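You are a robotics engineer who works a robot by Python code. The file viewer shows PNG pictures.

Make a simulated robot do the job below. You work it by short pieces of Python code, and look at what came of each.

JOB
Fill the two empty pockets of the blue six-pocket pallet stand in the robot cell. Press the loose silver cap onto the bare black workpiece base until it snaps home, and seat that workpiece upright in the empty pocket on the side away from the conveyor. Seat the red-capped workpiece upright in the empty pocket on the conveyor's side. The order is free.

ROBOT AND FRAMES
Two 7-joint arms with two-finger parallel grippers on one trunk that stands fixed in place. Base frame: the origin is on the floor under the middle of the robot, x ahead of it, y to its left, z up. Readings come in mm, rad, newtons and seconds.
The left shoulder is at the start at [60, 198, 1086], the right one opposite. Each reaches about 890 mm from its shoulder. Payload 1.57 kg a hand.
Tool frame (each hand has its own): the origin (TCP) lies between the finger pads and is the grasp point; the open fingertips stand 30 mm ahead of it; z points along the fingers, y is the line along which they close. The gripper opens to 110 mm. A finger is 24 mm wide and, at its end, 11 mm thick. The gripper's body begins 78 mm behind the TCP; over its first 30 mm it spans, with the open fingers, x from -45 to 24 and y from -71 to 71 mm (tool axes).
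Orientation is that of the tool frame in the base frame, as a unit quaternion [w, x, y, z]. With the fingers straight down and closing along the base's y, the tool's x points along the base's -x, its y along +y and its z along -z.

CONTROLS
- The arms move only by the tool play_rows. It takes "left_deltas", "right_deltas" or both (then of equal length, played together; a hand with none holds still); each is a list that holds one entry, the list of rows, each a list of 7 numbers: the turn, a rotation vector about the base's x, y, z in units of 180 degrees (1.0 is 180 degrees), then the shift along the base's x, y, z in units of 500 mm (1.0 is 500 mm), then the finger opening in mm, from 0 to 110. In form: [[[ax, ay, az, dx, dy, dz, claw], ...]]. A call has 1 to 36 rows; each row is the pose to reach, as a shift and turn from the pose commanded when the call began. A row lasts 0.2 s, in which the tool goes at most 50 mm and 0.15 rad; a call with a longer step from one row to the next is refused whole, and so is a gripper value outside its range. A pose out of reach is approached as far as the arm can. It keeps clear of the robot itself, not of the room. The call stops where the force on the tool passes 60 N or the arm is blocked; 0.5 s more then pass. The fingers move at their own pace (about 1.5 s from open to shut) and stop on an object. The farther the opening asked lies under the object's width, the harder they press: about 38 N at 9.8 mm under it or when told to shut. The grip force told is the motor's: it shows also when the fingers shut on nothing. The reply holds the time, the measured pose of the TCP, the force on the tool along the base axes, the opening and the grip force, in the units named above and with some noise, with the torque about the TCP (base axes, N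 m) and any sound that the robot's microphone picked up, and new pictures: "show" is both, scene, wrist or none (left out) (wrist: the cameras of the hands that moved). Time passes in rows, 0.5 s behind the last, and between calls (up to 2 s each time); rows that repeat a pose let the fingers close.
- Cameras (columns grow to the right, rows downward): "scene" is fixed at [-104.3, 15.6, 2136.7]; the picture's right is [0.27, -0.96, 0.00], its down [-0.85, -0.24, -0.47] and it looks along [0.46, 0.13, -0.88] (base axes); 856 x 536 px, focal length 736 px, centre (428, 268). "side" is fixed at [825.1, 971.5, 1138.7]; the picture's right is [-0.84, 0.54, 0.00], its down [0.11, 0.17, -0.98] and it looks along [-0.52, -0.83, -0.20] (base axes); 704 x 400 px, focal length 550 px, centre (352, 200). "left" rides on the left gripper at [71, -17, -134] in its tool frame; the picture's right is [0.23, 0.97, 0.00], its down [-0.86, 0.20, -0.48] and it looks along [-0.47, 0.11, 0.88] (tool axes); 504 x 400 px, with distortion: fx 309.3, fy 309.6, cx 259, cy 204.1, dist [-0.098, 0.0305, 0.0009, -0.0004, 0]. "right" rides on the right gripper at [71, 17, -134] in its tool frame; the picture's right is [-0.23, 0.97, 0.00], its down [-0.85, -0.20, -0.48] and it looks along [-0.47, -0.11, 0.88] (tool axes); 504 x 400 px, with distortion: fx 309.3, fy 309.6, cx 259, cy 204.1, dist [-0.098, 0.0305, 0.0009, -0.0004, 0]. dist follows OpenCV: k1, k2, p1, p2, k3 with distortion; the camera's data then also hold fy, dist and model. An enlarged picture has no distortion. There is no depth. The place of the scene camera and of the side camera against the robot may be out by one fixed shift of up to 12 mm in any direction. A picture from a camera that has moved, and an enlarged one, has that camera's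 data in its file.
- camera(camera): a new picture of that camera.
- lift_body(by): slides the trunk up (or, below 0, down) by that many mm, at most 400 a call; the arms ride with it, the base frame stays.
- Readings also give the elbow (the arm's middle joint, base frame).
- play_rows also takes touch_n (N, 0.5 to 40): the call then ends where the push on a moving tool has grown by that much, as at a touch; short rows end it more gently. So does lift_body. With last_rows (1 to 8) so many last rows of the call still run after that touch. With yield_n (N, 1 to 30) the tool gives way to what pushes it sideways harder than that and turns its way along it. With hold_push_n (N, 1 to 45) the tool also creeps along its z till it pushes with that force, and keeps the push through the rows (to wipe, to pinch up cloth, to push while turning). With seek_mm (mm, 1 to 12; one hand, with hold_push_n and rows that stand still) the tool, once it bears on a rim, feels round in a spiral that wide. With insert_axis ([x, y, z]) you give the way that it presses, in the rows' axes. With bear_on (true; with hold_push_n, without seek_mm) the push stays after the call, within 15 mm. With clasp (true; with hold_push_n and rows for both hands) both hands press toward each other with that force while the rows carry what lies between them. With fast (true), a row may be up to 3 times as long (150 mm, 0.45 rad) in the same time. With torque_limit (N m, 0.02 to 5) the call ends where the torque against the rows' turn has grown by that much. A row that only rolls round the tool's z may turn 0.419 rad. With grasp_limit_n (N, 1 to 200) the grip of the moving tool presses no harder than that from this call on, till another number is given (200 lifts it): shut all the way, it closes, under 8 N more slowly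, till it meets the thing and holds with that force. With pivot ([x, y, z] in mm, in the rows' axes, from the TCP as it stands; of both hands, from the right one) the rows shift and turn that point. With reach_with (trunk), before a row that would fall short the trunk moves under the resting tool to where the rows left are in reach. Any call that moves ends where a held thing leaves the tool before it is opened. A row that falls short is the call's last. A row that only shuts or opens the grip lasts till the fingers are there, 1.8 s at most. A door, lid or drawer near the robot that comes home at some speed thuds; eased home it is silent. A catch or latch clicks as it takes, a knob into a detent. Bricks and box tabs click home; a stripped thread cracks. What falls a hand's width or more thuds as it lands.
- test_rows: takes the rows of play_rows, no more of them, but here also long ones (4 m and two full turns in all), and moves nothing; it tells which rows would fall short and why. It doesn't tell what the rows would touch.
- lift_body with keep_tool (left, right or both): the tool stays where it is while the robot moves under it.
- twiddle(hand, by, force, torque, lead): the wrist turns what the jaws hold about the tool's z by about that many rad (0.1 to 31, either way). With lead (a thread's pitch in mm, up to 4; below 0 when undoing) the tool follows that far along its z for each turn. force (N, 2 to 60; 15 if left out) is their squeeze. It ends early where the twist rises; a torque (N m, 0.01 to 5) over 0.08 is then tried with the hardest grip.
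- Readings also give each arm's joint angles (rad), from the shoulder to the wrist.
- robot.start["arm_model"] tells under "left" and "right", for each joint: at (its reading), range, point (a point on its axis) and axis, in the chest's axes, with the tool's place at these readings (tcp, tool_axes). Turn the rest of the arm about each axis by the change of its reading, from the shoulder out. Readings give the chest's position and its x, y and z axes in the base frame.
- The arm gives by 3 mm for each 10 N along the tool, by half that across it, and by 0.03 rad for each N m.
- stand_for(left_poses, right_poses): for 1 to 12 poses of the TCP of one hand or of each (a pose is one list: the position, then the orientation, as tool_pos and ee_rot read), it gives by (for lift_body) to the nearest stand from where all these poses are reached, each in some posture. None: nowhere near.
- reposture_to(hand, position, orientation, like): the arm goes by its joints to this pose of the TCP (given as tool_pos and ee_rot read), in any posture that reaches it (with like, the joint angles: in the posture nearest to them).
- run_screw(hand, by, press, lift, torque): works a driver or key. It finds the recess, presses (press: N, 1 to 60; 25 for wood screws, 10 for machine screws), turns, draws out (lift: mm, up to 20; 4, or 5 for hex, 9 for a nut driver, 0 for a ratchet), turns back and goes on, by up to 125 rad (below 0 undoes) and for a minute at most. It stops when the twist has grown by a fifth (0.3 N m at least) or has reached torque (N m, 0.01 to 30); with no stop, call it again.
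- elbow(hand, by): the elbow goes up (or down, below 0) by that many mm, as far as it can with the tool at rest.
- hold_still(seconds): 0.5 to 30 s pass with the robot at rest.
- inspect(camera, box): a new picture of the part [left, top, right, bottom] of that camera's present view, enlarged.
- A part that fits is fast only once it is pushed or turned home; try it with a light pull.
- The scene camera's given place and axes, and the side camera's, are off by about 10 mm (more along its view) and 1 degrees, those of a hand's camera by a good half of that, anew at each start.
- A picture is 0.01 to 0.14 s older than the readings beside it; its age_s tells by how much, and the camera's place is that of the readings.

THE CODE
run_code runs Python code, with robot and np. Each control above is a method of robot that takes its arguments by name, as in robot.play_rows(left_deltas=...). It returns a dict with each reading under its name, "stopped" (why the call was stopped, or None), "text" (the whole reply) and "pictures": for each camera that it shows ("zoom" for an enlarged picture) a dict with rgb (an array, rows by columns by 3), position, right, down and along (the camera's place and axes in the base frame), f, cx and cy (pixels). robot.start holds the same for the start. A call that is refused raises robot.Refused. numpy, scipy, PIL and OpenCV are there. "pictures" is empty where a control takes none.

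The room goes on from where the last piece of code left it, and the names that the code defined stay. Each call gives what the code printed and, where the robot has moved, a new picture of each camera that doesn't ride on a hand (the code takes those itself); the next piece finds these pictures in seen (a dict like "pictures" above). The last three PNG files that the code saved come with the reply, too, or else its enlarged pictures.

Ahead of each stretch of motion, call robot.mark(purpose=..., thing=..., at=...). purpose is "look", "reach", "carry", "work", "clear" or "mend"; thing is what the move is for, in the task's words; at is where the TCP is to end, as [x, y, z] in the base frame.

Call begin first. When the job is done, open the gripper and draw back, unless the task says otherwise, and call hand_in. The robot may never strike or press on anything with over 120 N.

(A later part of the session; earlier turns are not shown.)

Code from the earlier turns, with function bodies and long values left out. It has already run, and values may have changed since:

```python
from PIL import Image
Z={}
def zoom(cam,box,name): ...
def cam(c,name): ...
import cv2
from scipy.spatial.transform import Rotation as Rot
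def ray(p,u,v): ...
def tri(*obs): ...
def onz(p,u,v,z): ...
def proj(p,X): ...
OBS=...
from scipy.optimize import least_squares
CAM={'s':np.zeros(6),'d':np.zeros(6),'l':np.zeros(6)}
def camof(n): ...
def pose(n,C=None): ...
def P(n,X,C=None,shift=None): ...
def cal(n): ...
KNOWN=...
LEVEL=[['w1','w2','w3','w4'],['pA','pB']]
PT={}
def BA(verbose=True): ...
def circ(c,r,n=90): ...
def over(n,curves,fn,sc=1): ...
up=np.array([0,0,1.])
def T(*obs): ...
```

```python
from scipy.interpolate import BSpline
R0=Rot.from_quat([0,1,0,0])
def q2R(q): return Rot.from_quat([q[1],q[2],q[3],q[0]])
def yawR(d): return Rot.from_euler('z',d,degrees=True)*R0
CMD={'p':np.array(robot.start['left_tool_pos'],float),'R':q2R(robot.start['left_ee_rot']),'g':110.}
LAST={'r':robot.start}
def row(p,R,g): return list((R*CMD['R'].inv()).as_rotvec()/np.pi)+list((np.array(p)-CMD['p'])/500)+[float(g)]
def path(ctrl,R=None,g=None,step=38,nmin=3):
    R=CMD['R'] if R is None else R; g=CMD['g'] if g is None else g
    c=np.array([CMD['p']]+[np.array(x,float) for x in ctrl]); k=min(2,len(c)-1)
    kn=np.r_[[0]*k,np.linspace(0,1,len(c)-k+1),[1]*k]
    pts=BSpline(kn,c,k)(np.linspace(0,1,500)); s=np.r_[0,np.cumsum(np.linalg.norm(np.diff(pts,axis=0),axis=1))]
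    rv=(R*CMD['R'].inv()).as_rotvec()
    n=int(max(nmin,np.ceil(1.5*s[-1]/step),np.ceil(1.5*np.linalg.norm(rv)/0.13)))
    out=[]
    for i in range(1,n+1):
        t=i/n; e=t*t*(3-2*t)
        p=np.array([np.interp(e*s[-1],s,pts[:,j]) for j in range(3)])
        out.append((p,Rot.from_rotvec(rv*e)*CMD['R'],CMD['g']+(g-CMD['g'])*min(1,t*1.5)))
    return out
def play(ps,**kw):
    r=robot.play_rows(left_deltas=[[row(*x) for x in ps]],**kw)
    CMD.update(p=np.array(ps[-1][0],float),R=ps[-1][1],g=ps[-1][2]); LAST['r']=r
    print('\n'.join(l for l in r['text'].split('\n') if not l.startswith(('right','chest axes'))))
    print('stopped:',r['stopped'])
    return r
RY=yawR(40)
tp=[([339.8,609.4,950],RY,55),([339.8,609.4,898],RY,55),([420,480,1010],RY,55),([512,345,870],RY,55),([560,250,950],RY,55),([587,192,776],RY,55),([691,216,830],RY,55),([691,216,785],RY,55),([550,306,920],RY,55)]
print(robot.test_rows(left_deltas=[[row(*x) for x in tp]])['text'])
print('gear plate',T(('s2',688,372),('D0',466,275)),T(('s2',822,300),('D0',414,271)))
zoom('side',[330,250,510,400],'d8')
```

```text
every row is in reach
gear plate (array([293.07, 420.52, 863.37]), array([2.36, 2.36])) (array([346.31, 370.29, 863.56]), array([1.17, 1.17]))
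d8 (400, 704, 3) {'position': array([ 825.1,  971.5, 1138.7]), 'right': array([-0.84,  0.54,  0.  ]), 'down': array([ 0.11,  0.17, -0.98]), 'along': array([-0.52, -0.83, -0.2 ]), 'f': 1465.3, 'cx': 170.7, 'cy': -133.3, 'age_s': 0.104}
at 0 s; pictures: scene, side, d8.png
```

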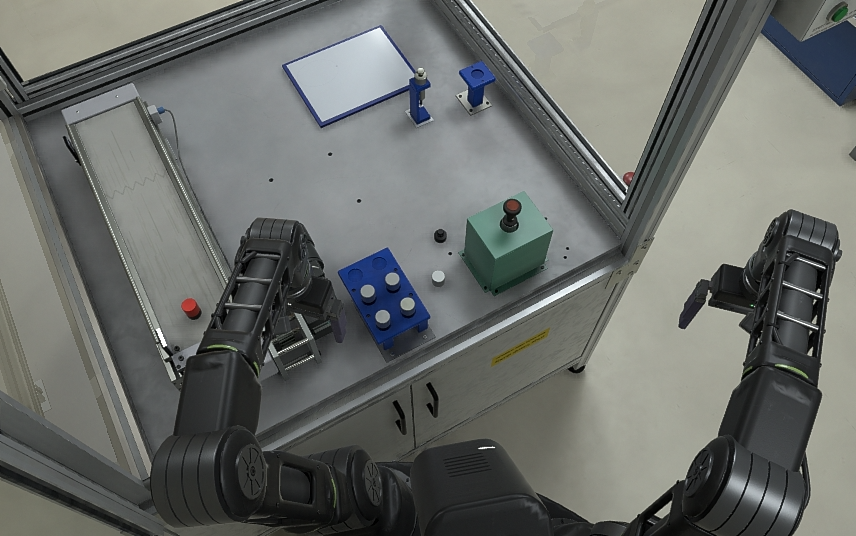

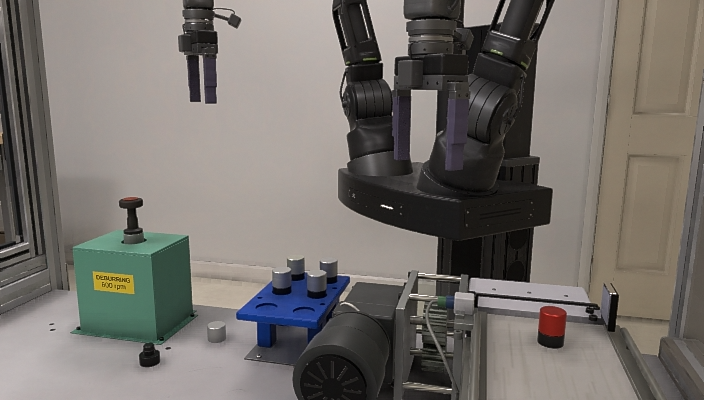

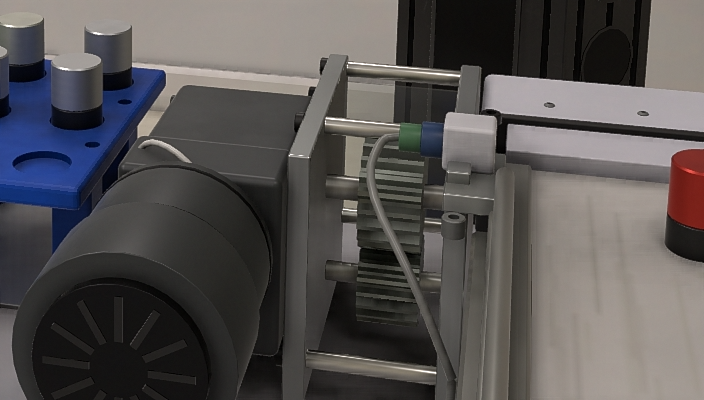

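```python
red=PT['red'].copy()
robot.mark(purpose='reach',thing='red-capped workpiece',at=[float(red[0]),float(red[1]),897.])
r=play(path([[red[0],red[1],1030],[red[0],red[1],945]],RY,52))
H={'l5':r}
cam('left','l5')
uv=P('l5',red)[0]; print(uv)
zoom('left',[int(uv[0]-80),int(uv[1]-55),int(uv[0]+80),int(uv[1]+72)],'l6')
uv=P('D0',red)[0]
zoom('side',[int(uv[0]-88),int(uv[1]-60),int(uv[0]+88),int(uv[1]+40)],'d9')
```

```text
time: 3.6
left_tool_pos: [340.1, 609.1, 944.3]
left_ee_rot: [0.0, -0.341, 0.94, -0.001]
left_wrist_force: [0.6, -0.6, 0.0]
left_wrist_torque: [0.01, 0.02, 0.02]
left_gripper_width: 52.3
left_grasp_force: 0.1
left_joint angles: [0.672, 0.269, -0.274, 1.569, -0.154, 1.035, -0.171]
left_elbow: [141.2, 374.1, 1327.9]
left joints allow a turn about the tool's z of: [2.967, -3.316]
trunk travel left (down, up): [-534.0, 56.0]
chest position: [0.8, 0.9, 1085.9]
stopped: None
l5 {'position': array([ 298.2,  550.5, 1077.8]), 'right': array([-0.8,  0.6, -0. ]), 'down': array([0.53, 0.7 , 0.48]), 'along': array([ 0.29,  0.38, -0.88]), 'f': 309.3, 'cx': 259.0, 'cy': 204.1, 'fy': 309.6, 'dist': array([-0.1 ,  0.03,  0.  , -0.  ,  0.  ]), 'model': 'radial', 'age_s': 0.079}
[265.5  152.34]
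l6 (396, 504, 3) {'position': array([ 298.2,  550.5, 1077.8]), 'right': array([-0.8,  0.6, -0. ]), 'down': array([0.53, 0.7 , 0.48]), 'along': array([ 0.29,  0.38, -0.88]), 'f': 946.8, 'cx': 232.8, 'cy': 334.0, 'age_s': 0.079}
d9 (400, 704, 3) {'position': array([ 825.1,  971.5, 1138.7]), 'right': array([-0.84,  0.54,  0.  ]), 'down': array([ 0.11,  0.17, -0.98]), 'along': array([-0.52, -0.83, -0.2 ]), 'f': 2198.0, 'cx': -452.0, 'cy': -200.0, 'age_s': 0.087}
at 4 s; pictures: scene, side, l5.png, l6.png, d9.png
```

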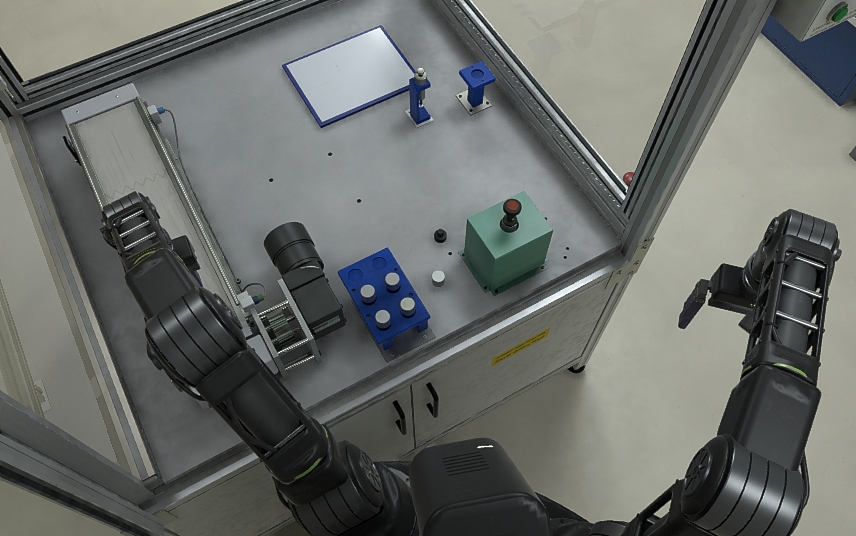

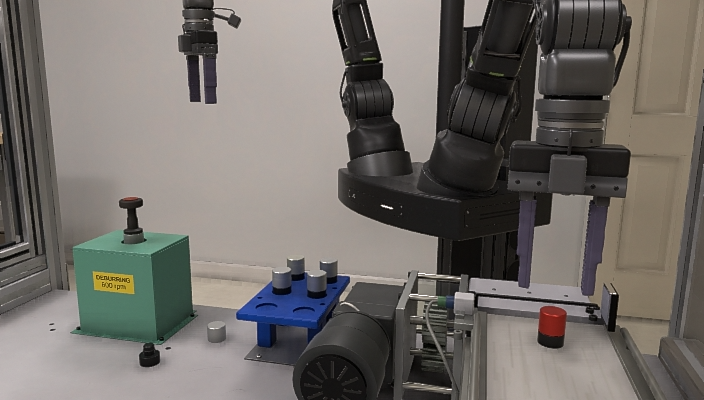

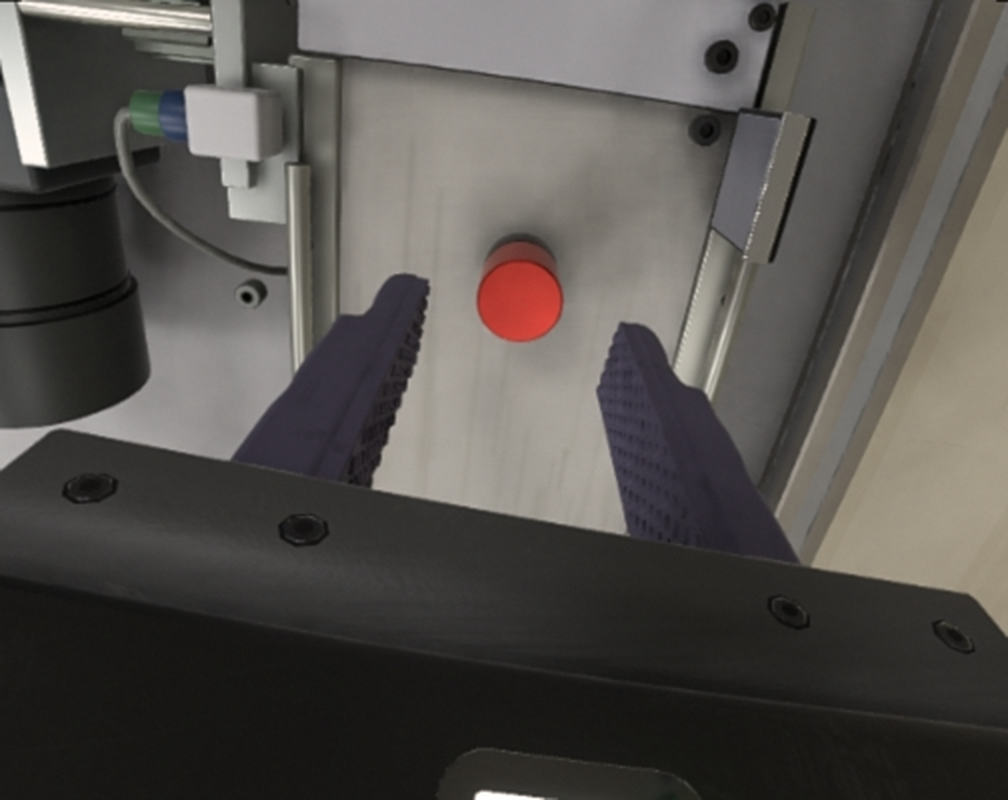

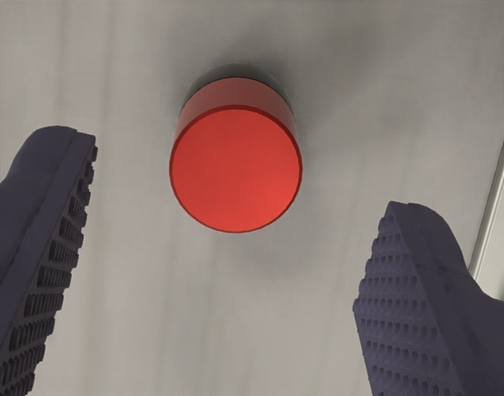

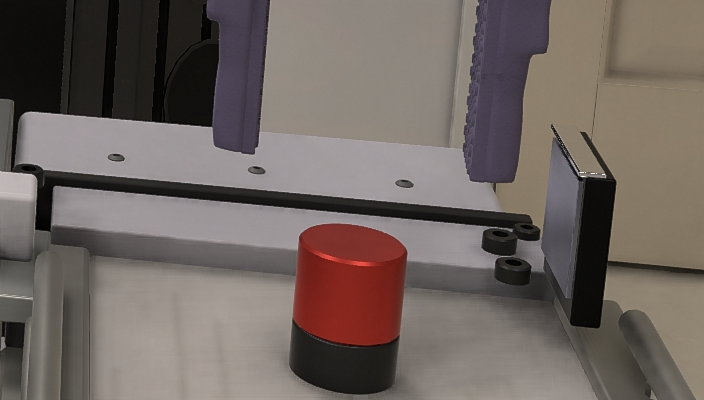

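```python
def toolpt(r,t): return np.array(r['left_tool_pos'])+q2R(r['left_ee_rot']).apply(t)
OBS['red'].append(('l6',236,170.5))
OBS['sc1']=[('s2',300,336),('d3',577,150),('l5',353,65)]
OBS['sc2']=[('s2',316,375),('d3',556,108.5),('l5',361,28.5)]
OBS['sc3']=[('s2',307,408),('d3',596,99),('l5',381.5,8)]
h=52.3/2+1.2; h0=109.8/2+1.2
KNOWN+=[('l6',96,136,toolpt(r,[10.7,-h,30])),('l6',391,201,toolpt(r,[10.7,h,30])),('l6',354,309,toolpt(r,[-10.7,h,30])),
('l3',190,110,toolpt(robot.start,[10.7,h0,30])),('l4',355,121,toolpt(robot.start,[10.7,-h0,30])),
('d9',255,154,toolpt(r,[-10.7,-h,30])),('d9',472,181,toolpt(r,[-10.7,h,30]))]
BA()
over('l6',[circ(PT['red']-h*up,rr,40) for h,rr in[(0.8,14),(23.5,14),(37.5,14)]],'o1.png',2)
```

```text
cost 29.42539147005092 69
s [-0.04 -0.05  0.03] [-3.21  5.65  3.15]
d [-0.12 -0.86 -0.52] [3.74 9.45 3.03]
l [ 0.1  -1.1   0.23] [5.12 6.09 2.76]
cap [586.55 190.89 765.09] [1.03 0.92 0.95] s1[-0.5  0.6] d2[-1.4 -0.5]
peg [690.72 214.16 768.6 ] [1.05 1.04 1.25] s1[ 0.3 -0.4] d2[0.9 0.4]
pA [549.81 305.34 828.15] [0.81 0.72 0.79] s1[ 0. -0.] d1[ 0. -0.]
pB [511.94 343.59 828.17] [0.78 0.68 0.77] s1[-0.  0.] d1[-0.  0.]
w1 [507.06 262.95 862.03] [0.73 0.64 0.58] s1[ 0.2 -0. ] d1[0.1 0.4]
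w2 [469.24 301.25 861.98] [0.67 0.54 0.56] s1[-0.7  0.1] d1[-0.6 -0.1] l1[-0.3 -0.3]
w3 [463.43 219.08 862.01] [0.69 0.57 0.56] s1[0.6 0.5] d1[0.2 0.1] l1[0.4 0.5]
w4 [425.39 257.49 861.92] [0.65 0.52 0.55] s1[-0.4 -0.5] d1[-0.  -0.5] l1[-0.3 -0.3]
red [339.71 608.08 888.38] [0.5  0.45 0.58] s2[-0.4  0.6] d3[-0.4 -0.6] l2[-0.6  0.2] l6[-0.1  1.1]
c1 [590.79 299.59 826.3 ] [1.19 1.3  1.42] s1[-0.2  0.3] d1[-0.4 -0.1]
c2 [510.84 380.26 827.15] [1.16 0.99 1.28] s1[ 0.5 -2. ] d1[-0.8 -0.9] l1[ 1.2 -3. ]
c3 [383.21 254.3  825.84] [1.19 1.17 1.23] s1[ 0.6 -0.5] d1[0.7 0.1]
hole [658.4  183.41 741.05] [1.12 1.06 1.15] s1[ 0.1 -0.2] d2[0.4 0.2]
scr1 [660.87 154.88 746.78] [1.11 1.06 1.15] s1[ 0.2 -0.2] d2[0.5 0.2]
scr2 [595.96  89.87 746.81] [1.12 1.02 0.95] s1[-0.1  0.2] d2[-0.3 -0.1]
nut [399.47 234.92 749.37] [1.22 0.65 2.1 ] s1[-0.1  0.3] l1[-0.1  0.3]
sc1 [261.46 604.66 863.89] [0.53 0.43 0.64] s2[-0.   0.5] d3[-0.9 -0.3] l5[0.1 0.4]
sc2 [245.87 589.03 863.44] [0.55 0.42 0.67] s2[ 0.4 -0.8] d3[0.3 0.8] l5[ 0.4 -0.3]
sc3 [229.47 586.95 861.4 ] [0.56 0.42 0.68] s2[ 0.2 -0.1] d3[-0.2  0.2] l5[0.2 0. ]
d4 [-0.95 -0.85]
d4 [ 4.5  -0.63]
d5 [-1.05  0.11]
d5 [1.02 0.54]
s3 [-0.31  0.63]
s1 [ 0.59 -1.08]
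l6 [ 1.61 -0.29]
l6 [ 3.31 -1.28]
l6 [ 7.78 -6.9 ]
l3 [-25.92   1.07]
l4 [-23.94   2.33]
d9 [-0.02  1.16]
d9 [ 1.97 -0.  ]
at 4 s; pictures: o1.png
```

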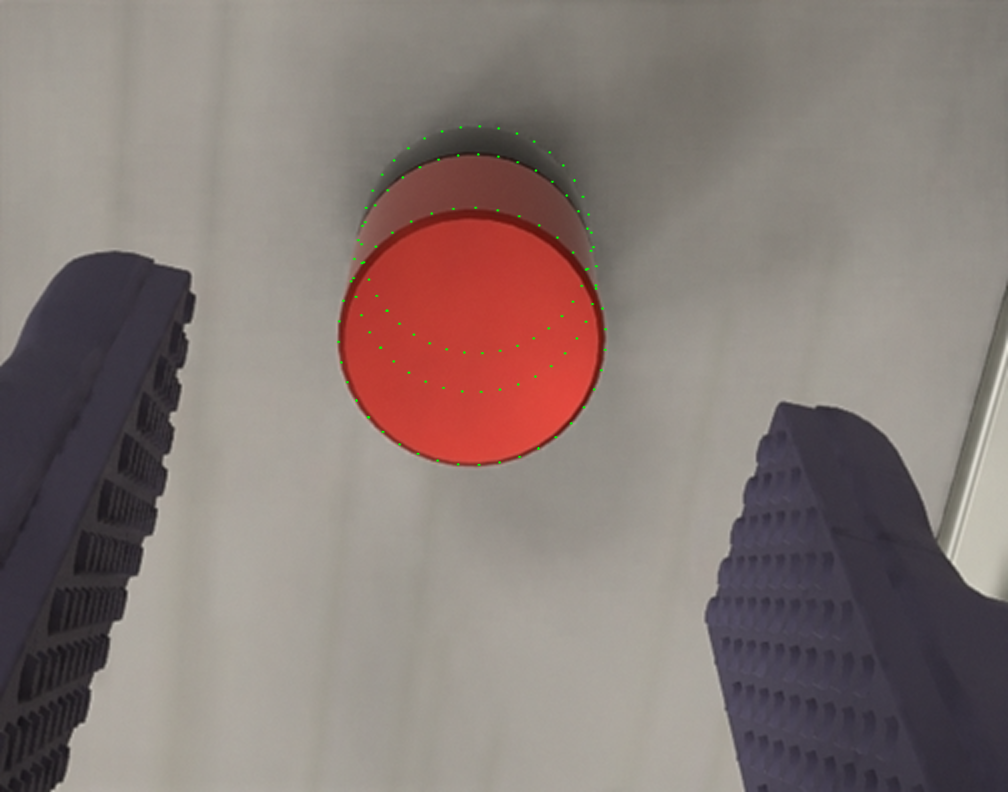

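```python
Rtc=np.array([[0.2293,0.9734,0],[-0.8556,0.2016,-0.4768],[-0.4641,0.1093,0.879]]).T
U,_,Vt=np.linalg.svd(Rtc);Rtc=U@Vt
def camtool(n):
    p=Z[n];R=np.stack([p['right'],p['down'],p['along']],1)@Rtc.T
    R=Rot.from_matrix(R); return p['position']-R.apply([71,-17,-134]),R
def tp_(n,t):
    p,R=camtool(n); return p+R.apply(t)
for n,rr in(('l0',robot.start),('l5',r)):
    p,R=camtool(n); print(p,rr['left_tool_pos'],rr['left_ee_rot'],np.degrees((R*q2R(rr['left_ee_rot']).inv()).as_rotvec()))
KNOWN[:]=[('d4',226,319.5,tp_('l0',[0,-55.5,30])),('d4',431,360.5,tp_('l0',[0,65,30])),
('d5',300.5,354.5,[447.9,-352.2,1083.8]),('d5',388,363.5,[447.9,-231.4,1083.8]),
('s3',218,463,[436.9,-236.9,1083.8]),('s1',211,457,tp_('l0',[11,-60.4,30])),
('l6',96,136,tp_('l5',[10.7,-h,30])),('l6',391,201,tp_('l5',[10.7,h,30])),
('l3',190,110,tp_('l0',[10.7,h0,30])),('l4',355,121,tp_('l0',[10.7,-h0,30])),
('d9',255,154,tp_('l5',[-10.7,-h,30])),('d9',472,181,tp_('l5',[-10.7,h,30]))]
BA()
print(robot.camera(camera='left')['text'])
```

```text
[ 309.16  344.45 1044.33] [308.6, 343.0, 1044.4] [0.0, 0.0, 1.0, 0.0] [ 0.02  0.06 -0.  ]
[342.38 608.81 943.88] [340.1, 609.1, 944.3] [0.0, -0.341, 0.94, -0.001] [ 0.07 -0.13 -0.21]
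cost 22.159957118413217 67
s [-0.1   0.19  0.14] [-8.15  3.53  1.72]
d [-0.24 -0.8  -0.52] [1.53 8.56 1.92]
l [ 0.1  -0.89  0.36] [3.09 6.99 3.96]
cap [587.96 189.81 763.81] [1.03 0.93 0.95] s1[-0.5  0.6] d2[-1.5 -0.5]
peg [692.33 212.74 767.35] [1.04 1.04 1.25] s1[ 0.2 -0.3] d2[0.7 0.3]
pA [551.3  304.68 827.31] [0.81 0.72 0.79] s1[-0.  -0.1] d1[ 0.  -0.1]
pB [513.44 343.09 827.34] [0.78 0.68 0.77] s1[-0.   0.1] d1[-0.   0.1]
w1 [508.48 262.49 861.15] [0.73 0.64 0.58] s1[ 0.3 -0.1] d1[0.2 0.5]
w2 [470.66 300.91 861.12] [0.67 0.53 0.57] s1[-0.6  0.1] d1[-0.5  0.1] l1[-0.3 -0.3]
w3 [464.72 218.77 861.1 ] [0.69 0.56 0.56] s1[0.5 0.4] d1[0.4 0.1] l1[0.2 0.7]
w4 [426.72 257.23 861.04] [0.65 0.51 0.55] s1[-0.1 -0.6] d1[ 0.1 -0.5] l1[-0.1 -0.3]
red [341.48 608.26 888.14] [0.48 0.45 0.59] s2[-0.6  0.7] d3[-0.5 -0.5] l2[-0.5  0.2] l6[-0.4  1. ]
c1 [592.32 298.77 825.42] [1.19 1.3  1.42] s1[-0.3  0.3] d1[-0.4 -0.1]
c2 [512.39 379.88 826.41] [1.16 0.97 1.28] s1[ 0.3 -2. ] d1[-0.8 -0.9] l1[ 0.9 -3. ]
c3 [384.48 254.14 824.84] [1.2  1.18 1.24] s1[ 0.8 -0.6] d1[0.9 0.2]
hole [659.93 182.   739.65] [1.11 1.07 1.15] s1[ 0.1 -0.1] d2[0.3 0.1]
scr1 [662.37 153.42 745.35] [1.1  1.07 1.14] s1[ 0.1 -0.1] d2[0.3 0.1]
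scr2 [597.28  88.52 745.28] [1.11 1.03 0.95] s1[-0.1  0.2] d2[-0.4 -0.2]
nut [401.21 234.74 746.85] [1.22 0.65 2.14] s1[-0.   0.1] l1[-0.   0.1]
sc1 [263.21 605.04 863.6 ] [0.51 0.43 0.66] s2[-0.   0.5] d3[-0.8 -0.3] l5[0.1 0.3]
sc2 [247.6  589.45 863.12] [0.53 0.42 0.69] s2[ 0.5 -0.8] d3[0.5 0.8] l5[ 0.4 -0.3]
sc3 [231.19 587.4  861.08] [0.53 0.42 0.7 ] s2[ 0.3 -0.1] d3[0.1 0.1] l5[0.2 0.1]
d4 [ 2.4  -2.28]
d4 [ 7.94 -1.87]
d5 [-1.93  0.29]
d5 [0.32 1.31]
s3 [0.56 0.69]
s1 [-1.31 -0.7 ]
l6 [-2.29 -1.03]
l6 [-0.32 -1.42]
l3 [-2.02 -2.  ]
l4 [ 1.09 -1.14]
d9 [-2.84  1.61]
d9 [-1.17  0.89]
taken
at 4 s; pictures: none, as the robot has not moved
```

```python
d=PT['red']+8*up-camtool('l5')[0]; print(d)
tg=CMD['p']+d
ps=path([tg],g=44)
r=play(ps+[(tg,RY,0)],grasp_limit_n=200)
cam('left','l7')
zoom('left',[175,135,335,262],'l8')
uv=P('D0',red)[0]
zoom('side',[int(uv[0]-88),int(uv[1]-60),int(uv[0]+88),int(uv[1]+40)],'d10')
print(camtool('l7')[0],CMD['p'])
```

```text
[ -0.91  -0.55 -47.75]
time: 5.6
left_tool_pos: [338.0, 608.6, 897.5]
left_ee_rot: [-0.003, -0.34, 0.94, 0.002]
left_wrist_force: [-0.3, 0.2, 0.3]
left_wrist_torque: [-0.04, -0.05, -0.02]
left_gripper_width: 26.7
left_grasp_force: 37.8
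left_joint angles: [0.695, 0.342, -0.281, 1.609, -0.143, 0.922, -0.18]
left_elbow: [157.8, 382.2, 1315.0]
left joints allow a turn about the tool's z of: [2.967, -4.014]
trunk travel left (down, up): [-534.0, 56.0]
chest position: [0.9, 1.0, 1085.9]
stopped: None
l7 {'position': array([ 296.3,  550.6, 1029.7]), 'right': array([-0.8 ,  0.6 ,  0.01]), 'down': array([0.53, 0.7 , 0.48]), 'along': array([ 0.28,  0.39, -0.88]), 'f': 309.3, 'cx': 259.0, 'cy': 204.1, 'fy': 309.6, 'dist': array([-0.1 ,  0.03,  0.  , -0.  ,  0.  ]), 'model': 'radial', 'age_s': 0.08}
l8 (396, 504, 3) {'position': array([ 296.3,  550.6, 1029.7]), 'right': array([-0.8 ,  0.6 ,  0.01]), 'down': array([0.53, 0.7 , 0.48]), 'along': array([ 0.28,  0.39, -0.88]), 'f': 953.4, 'cx': 264.4, 'cy': 215.5, 'age_s': 0.08}
d10 (400, 704, 3) {'position': array([ 825.1,  971.5, 1138.7]), 'right': array([-0.84,  0.54,  0.  ]), 'down': array([ 0.11,  0.17, -0.98]), 'along': array([-0.52, -0.83, -0.2 ]), 'f': 2198.0, 'cx': -460.0, 'cy': -200.0, 'age_s': 0.088}
[339.36 609.83 895.82] [338.87 608.89 897.25]
at 6 s; pictures: scene, side, l7.png, l8.png, d10.png
```

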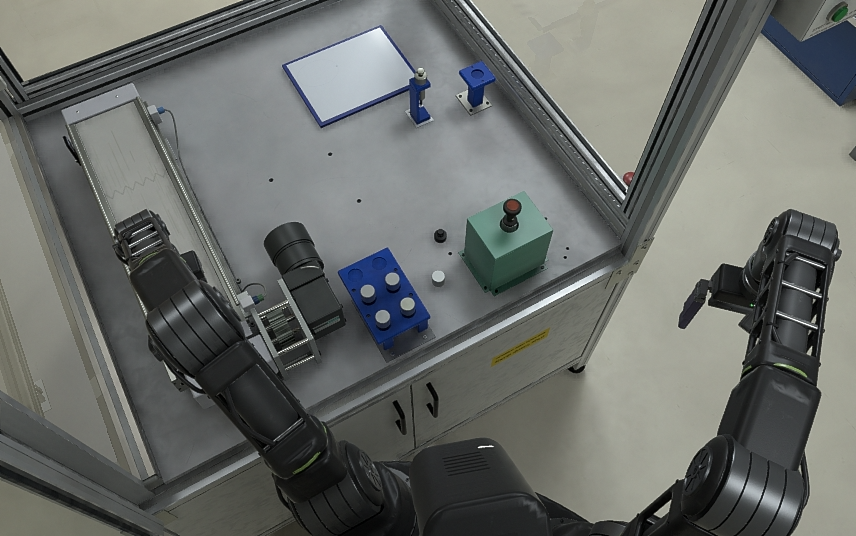

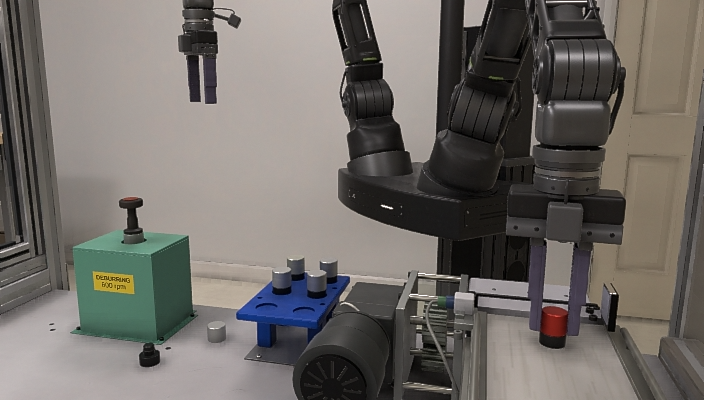

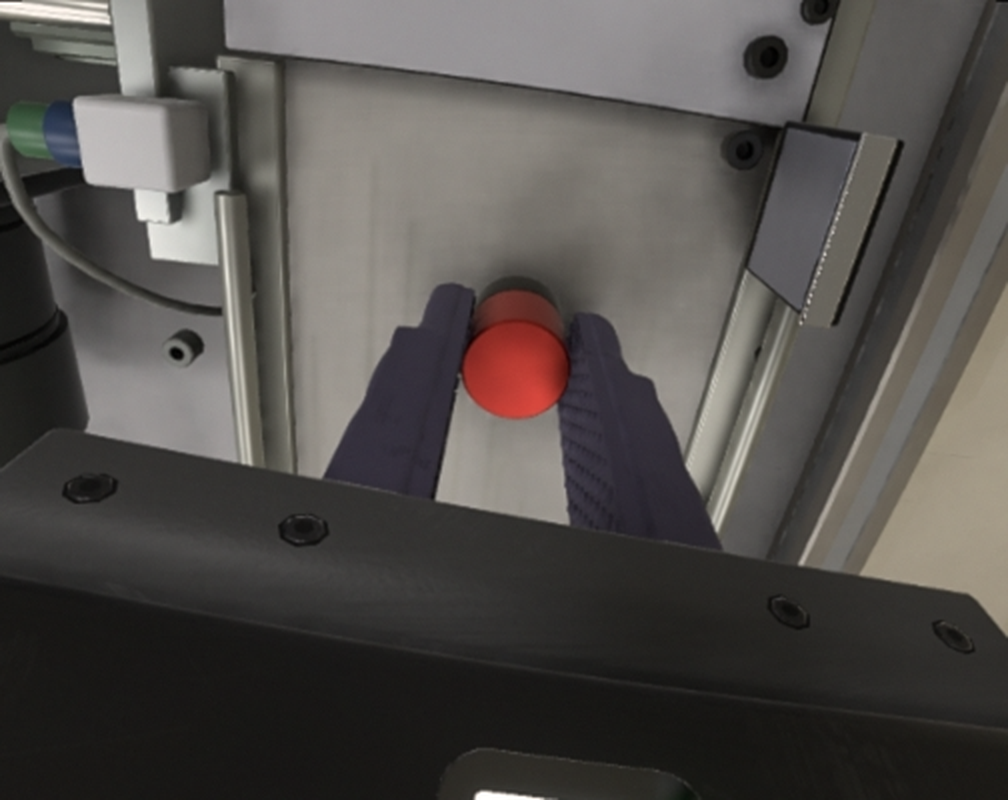

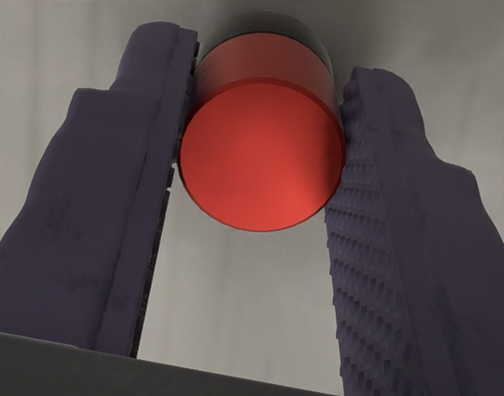

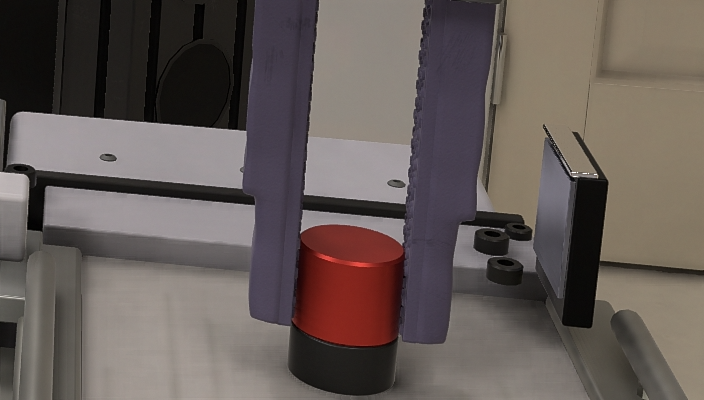

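```python
OBS['sc1'].append(('l7',744/2,149/2));OBS['sc2'].append(('l7',767/2,57/2))
pB=PT['pB']-np.array([1.5,0.3,0])
robot.mark(purpose='carry',thing='red-capped workpiece',at=[float(pB[0]),float(pB[1]),869.])
c=CMD['p']
r=play(path([[c[0],c[1],985],[pB[0],pB[1],975],[pB[0],pB[1],895]]))
cam('left','l9')
zoom('left',[195,95,325,198],'l10')
uv=P('D0',pB)[0]
zoom('side',[int(uv[0]-60),int(uv[1]-52),int(uv[0]+60),int(uv[1]+16)],'d11')
print(camtool('l9')[0],CMD['p'])
```

```text
time: 9.9
left_tool_pos: [512.4, 344.6, 894.1]
left_ee_rot: [0.001, -0.342, 0.94, 0.0]
left_wrist_force: [0.6, 0.3, -0.4]
left_wrist_torque: [-0.01, 0.03, -0.01]
left_gripper_width: 26.7
left_grasp_force: 38.3
left_joint angles: [0.208, 0.461, -0.063, 1.716, -0.394, 0.908, 0.67]
left_elbow: [224.7, 320.8, 1317.3]
left joints allow a turn about the tool's z of: [4.014, -3.316]
trunk travel left (down, up): [-534.0, 56.0]
chest position: [0.9, -0.3, 1086.0]
stopped: None
l9 {'position': array([ 470.6,  286. , 1026.8]), 'right': array([-0.8,  0.6, -0. ]), 'down': array([0.53, 0.7 , 0.48]), 'along': array([ 0.29,  0.38, -0.88]), 'f': 309.3, 'cx': 259.0, 'cy': 204.1, 'fy': 309.6, 'dist': array([-0.1 ,  0.03,  0.  , -0.  ,  0.  ]), 'model': 'radial', 'age_s': 0.093}
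l10 (396, 504, 3) {'position': array([ 470.6,  286. , 1026.8]), 'right': array([-0.8,  0.6, -0. ]), 'down': array([0.53, 0.7 , 0.48]), 'along': array([ 0.29,  0.38, -0.88]), 'f': 1166.5, 'cx': 247.8, 'cy': 418.3, 'age_s': 0.093}
d11 (400, 704, 3) {'position': array([ 825.1,  971.5, 1138.7]), 'right': array([-0.84,  0.54,  0.  ]), 'down': array([ 0.11,  0.17, -0.98]), 'along': array([-0.52, -0.83, -0.2 ]), 'f': 3223.7, 'cx': 633.6, 'cy': -339.7, 'age_s': 0.101}
[514.67 344.49 892.93] [511.94 342.79 895.  ]
at 10 s; pictures: scene, side, l9.png, l10.png, d11.png
```

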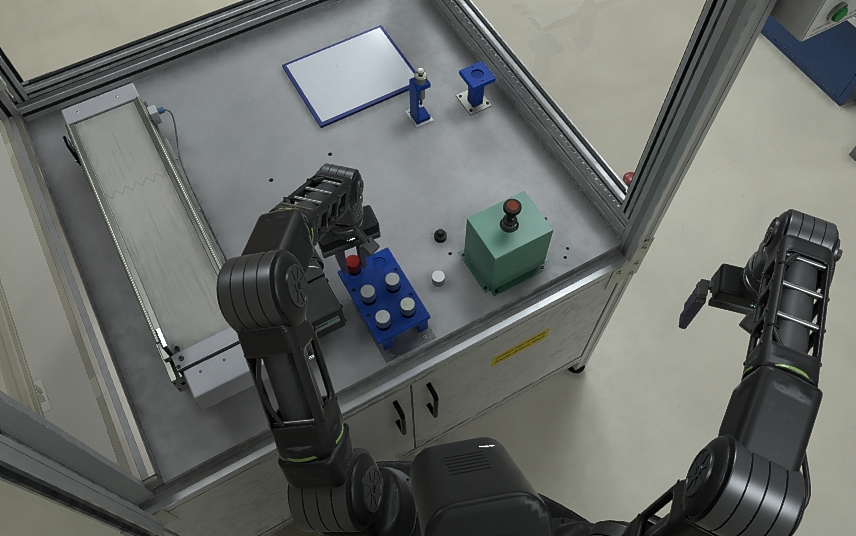

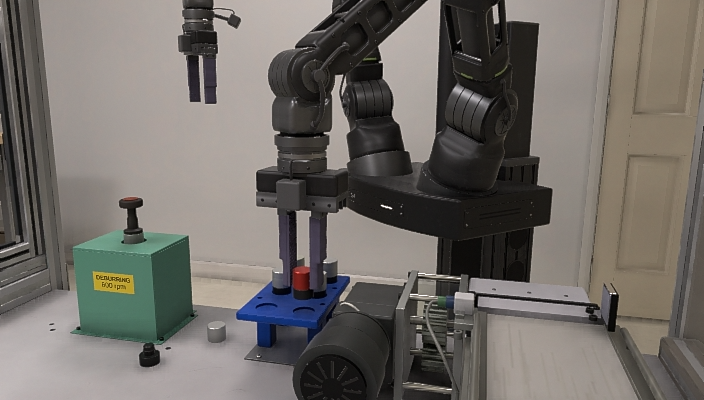

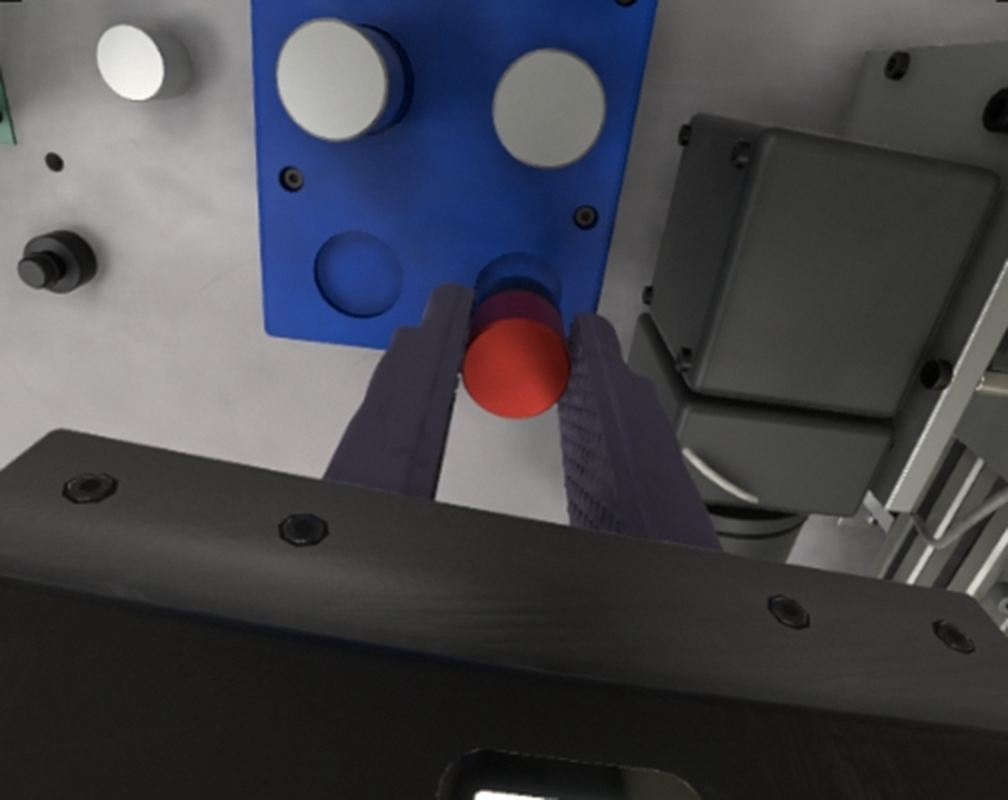

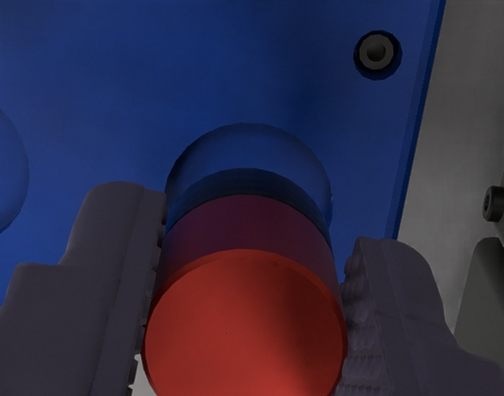

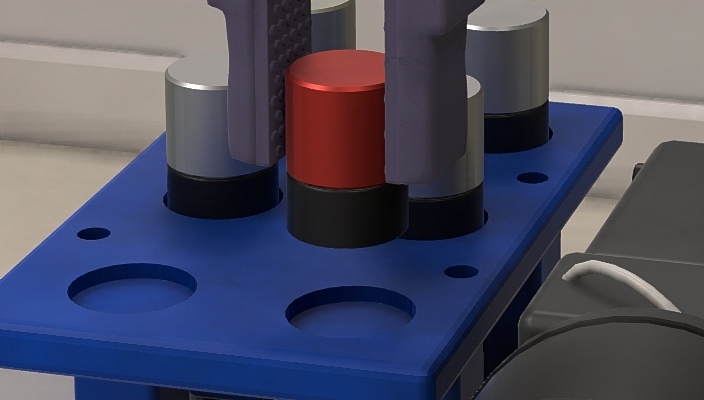

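```python
zoom('scene',[310,225,453,314],'s4')
zoom('left',[0,0,200,158],'l11')
zoom('left',[130,5,330,215],'l12')
for n in('l11','l12'):
    Image.fromarray(Z[n]['rgb']).resize((1008,792),Image.LANCZOS).save(n+'.png')
Image.fromarray(Z['s4']['rgb']).resize((1712,1072),Image.LANCZOS).save('s4.png')
```

```text
s4 (536, 856, 3) {'position': array([-104.3,   15.6, 2136.7]), 'right': array([ 0.27, -0.96,  0.  ]), 'down': array([-0.85, -0.24, -0.47]), 'along': array([ 0.46,  0.13, -0.88]), 'f': 4407.6, 'cx': 706.3, 'cy': 259.0, 'age_s': 0.099}
l11 (396, 504, 3) {'position': array([ 470.6,  286. , 1026.8]), 'right': array([-0.8,  0.6, -0. ]), 'down': array([0.53, 0.7 , 0.48]), 'along': array([ 0.29,  0.38, -0.88]), 'f': 700.5, 'cx': 636.7, 'cy': 500.4, 'age_s': 0.093}
l12 (396, 504, 3) {'position': array([ 470.6,  286. , 1026.8]), 'right': array([-0.8,  0.6, -0. ]), 'down': array([0.53, 0.7 , 0.48]), 'along': array([ 0.29,  0.38, -0.88]), 'f': 553.4, 'cx': 307.1, 'cy': 375.7, 'age_s': 0.093}
at 10 s; pictures: l11.png, l12.png, s4.png
```

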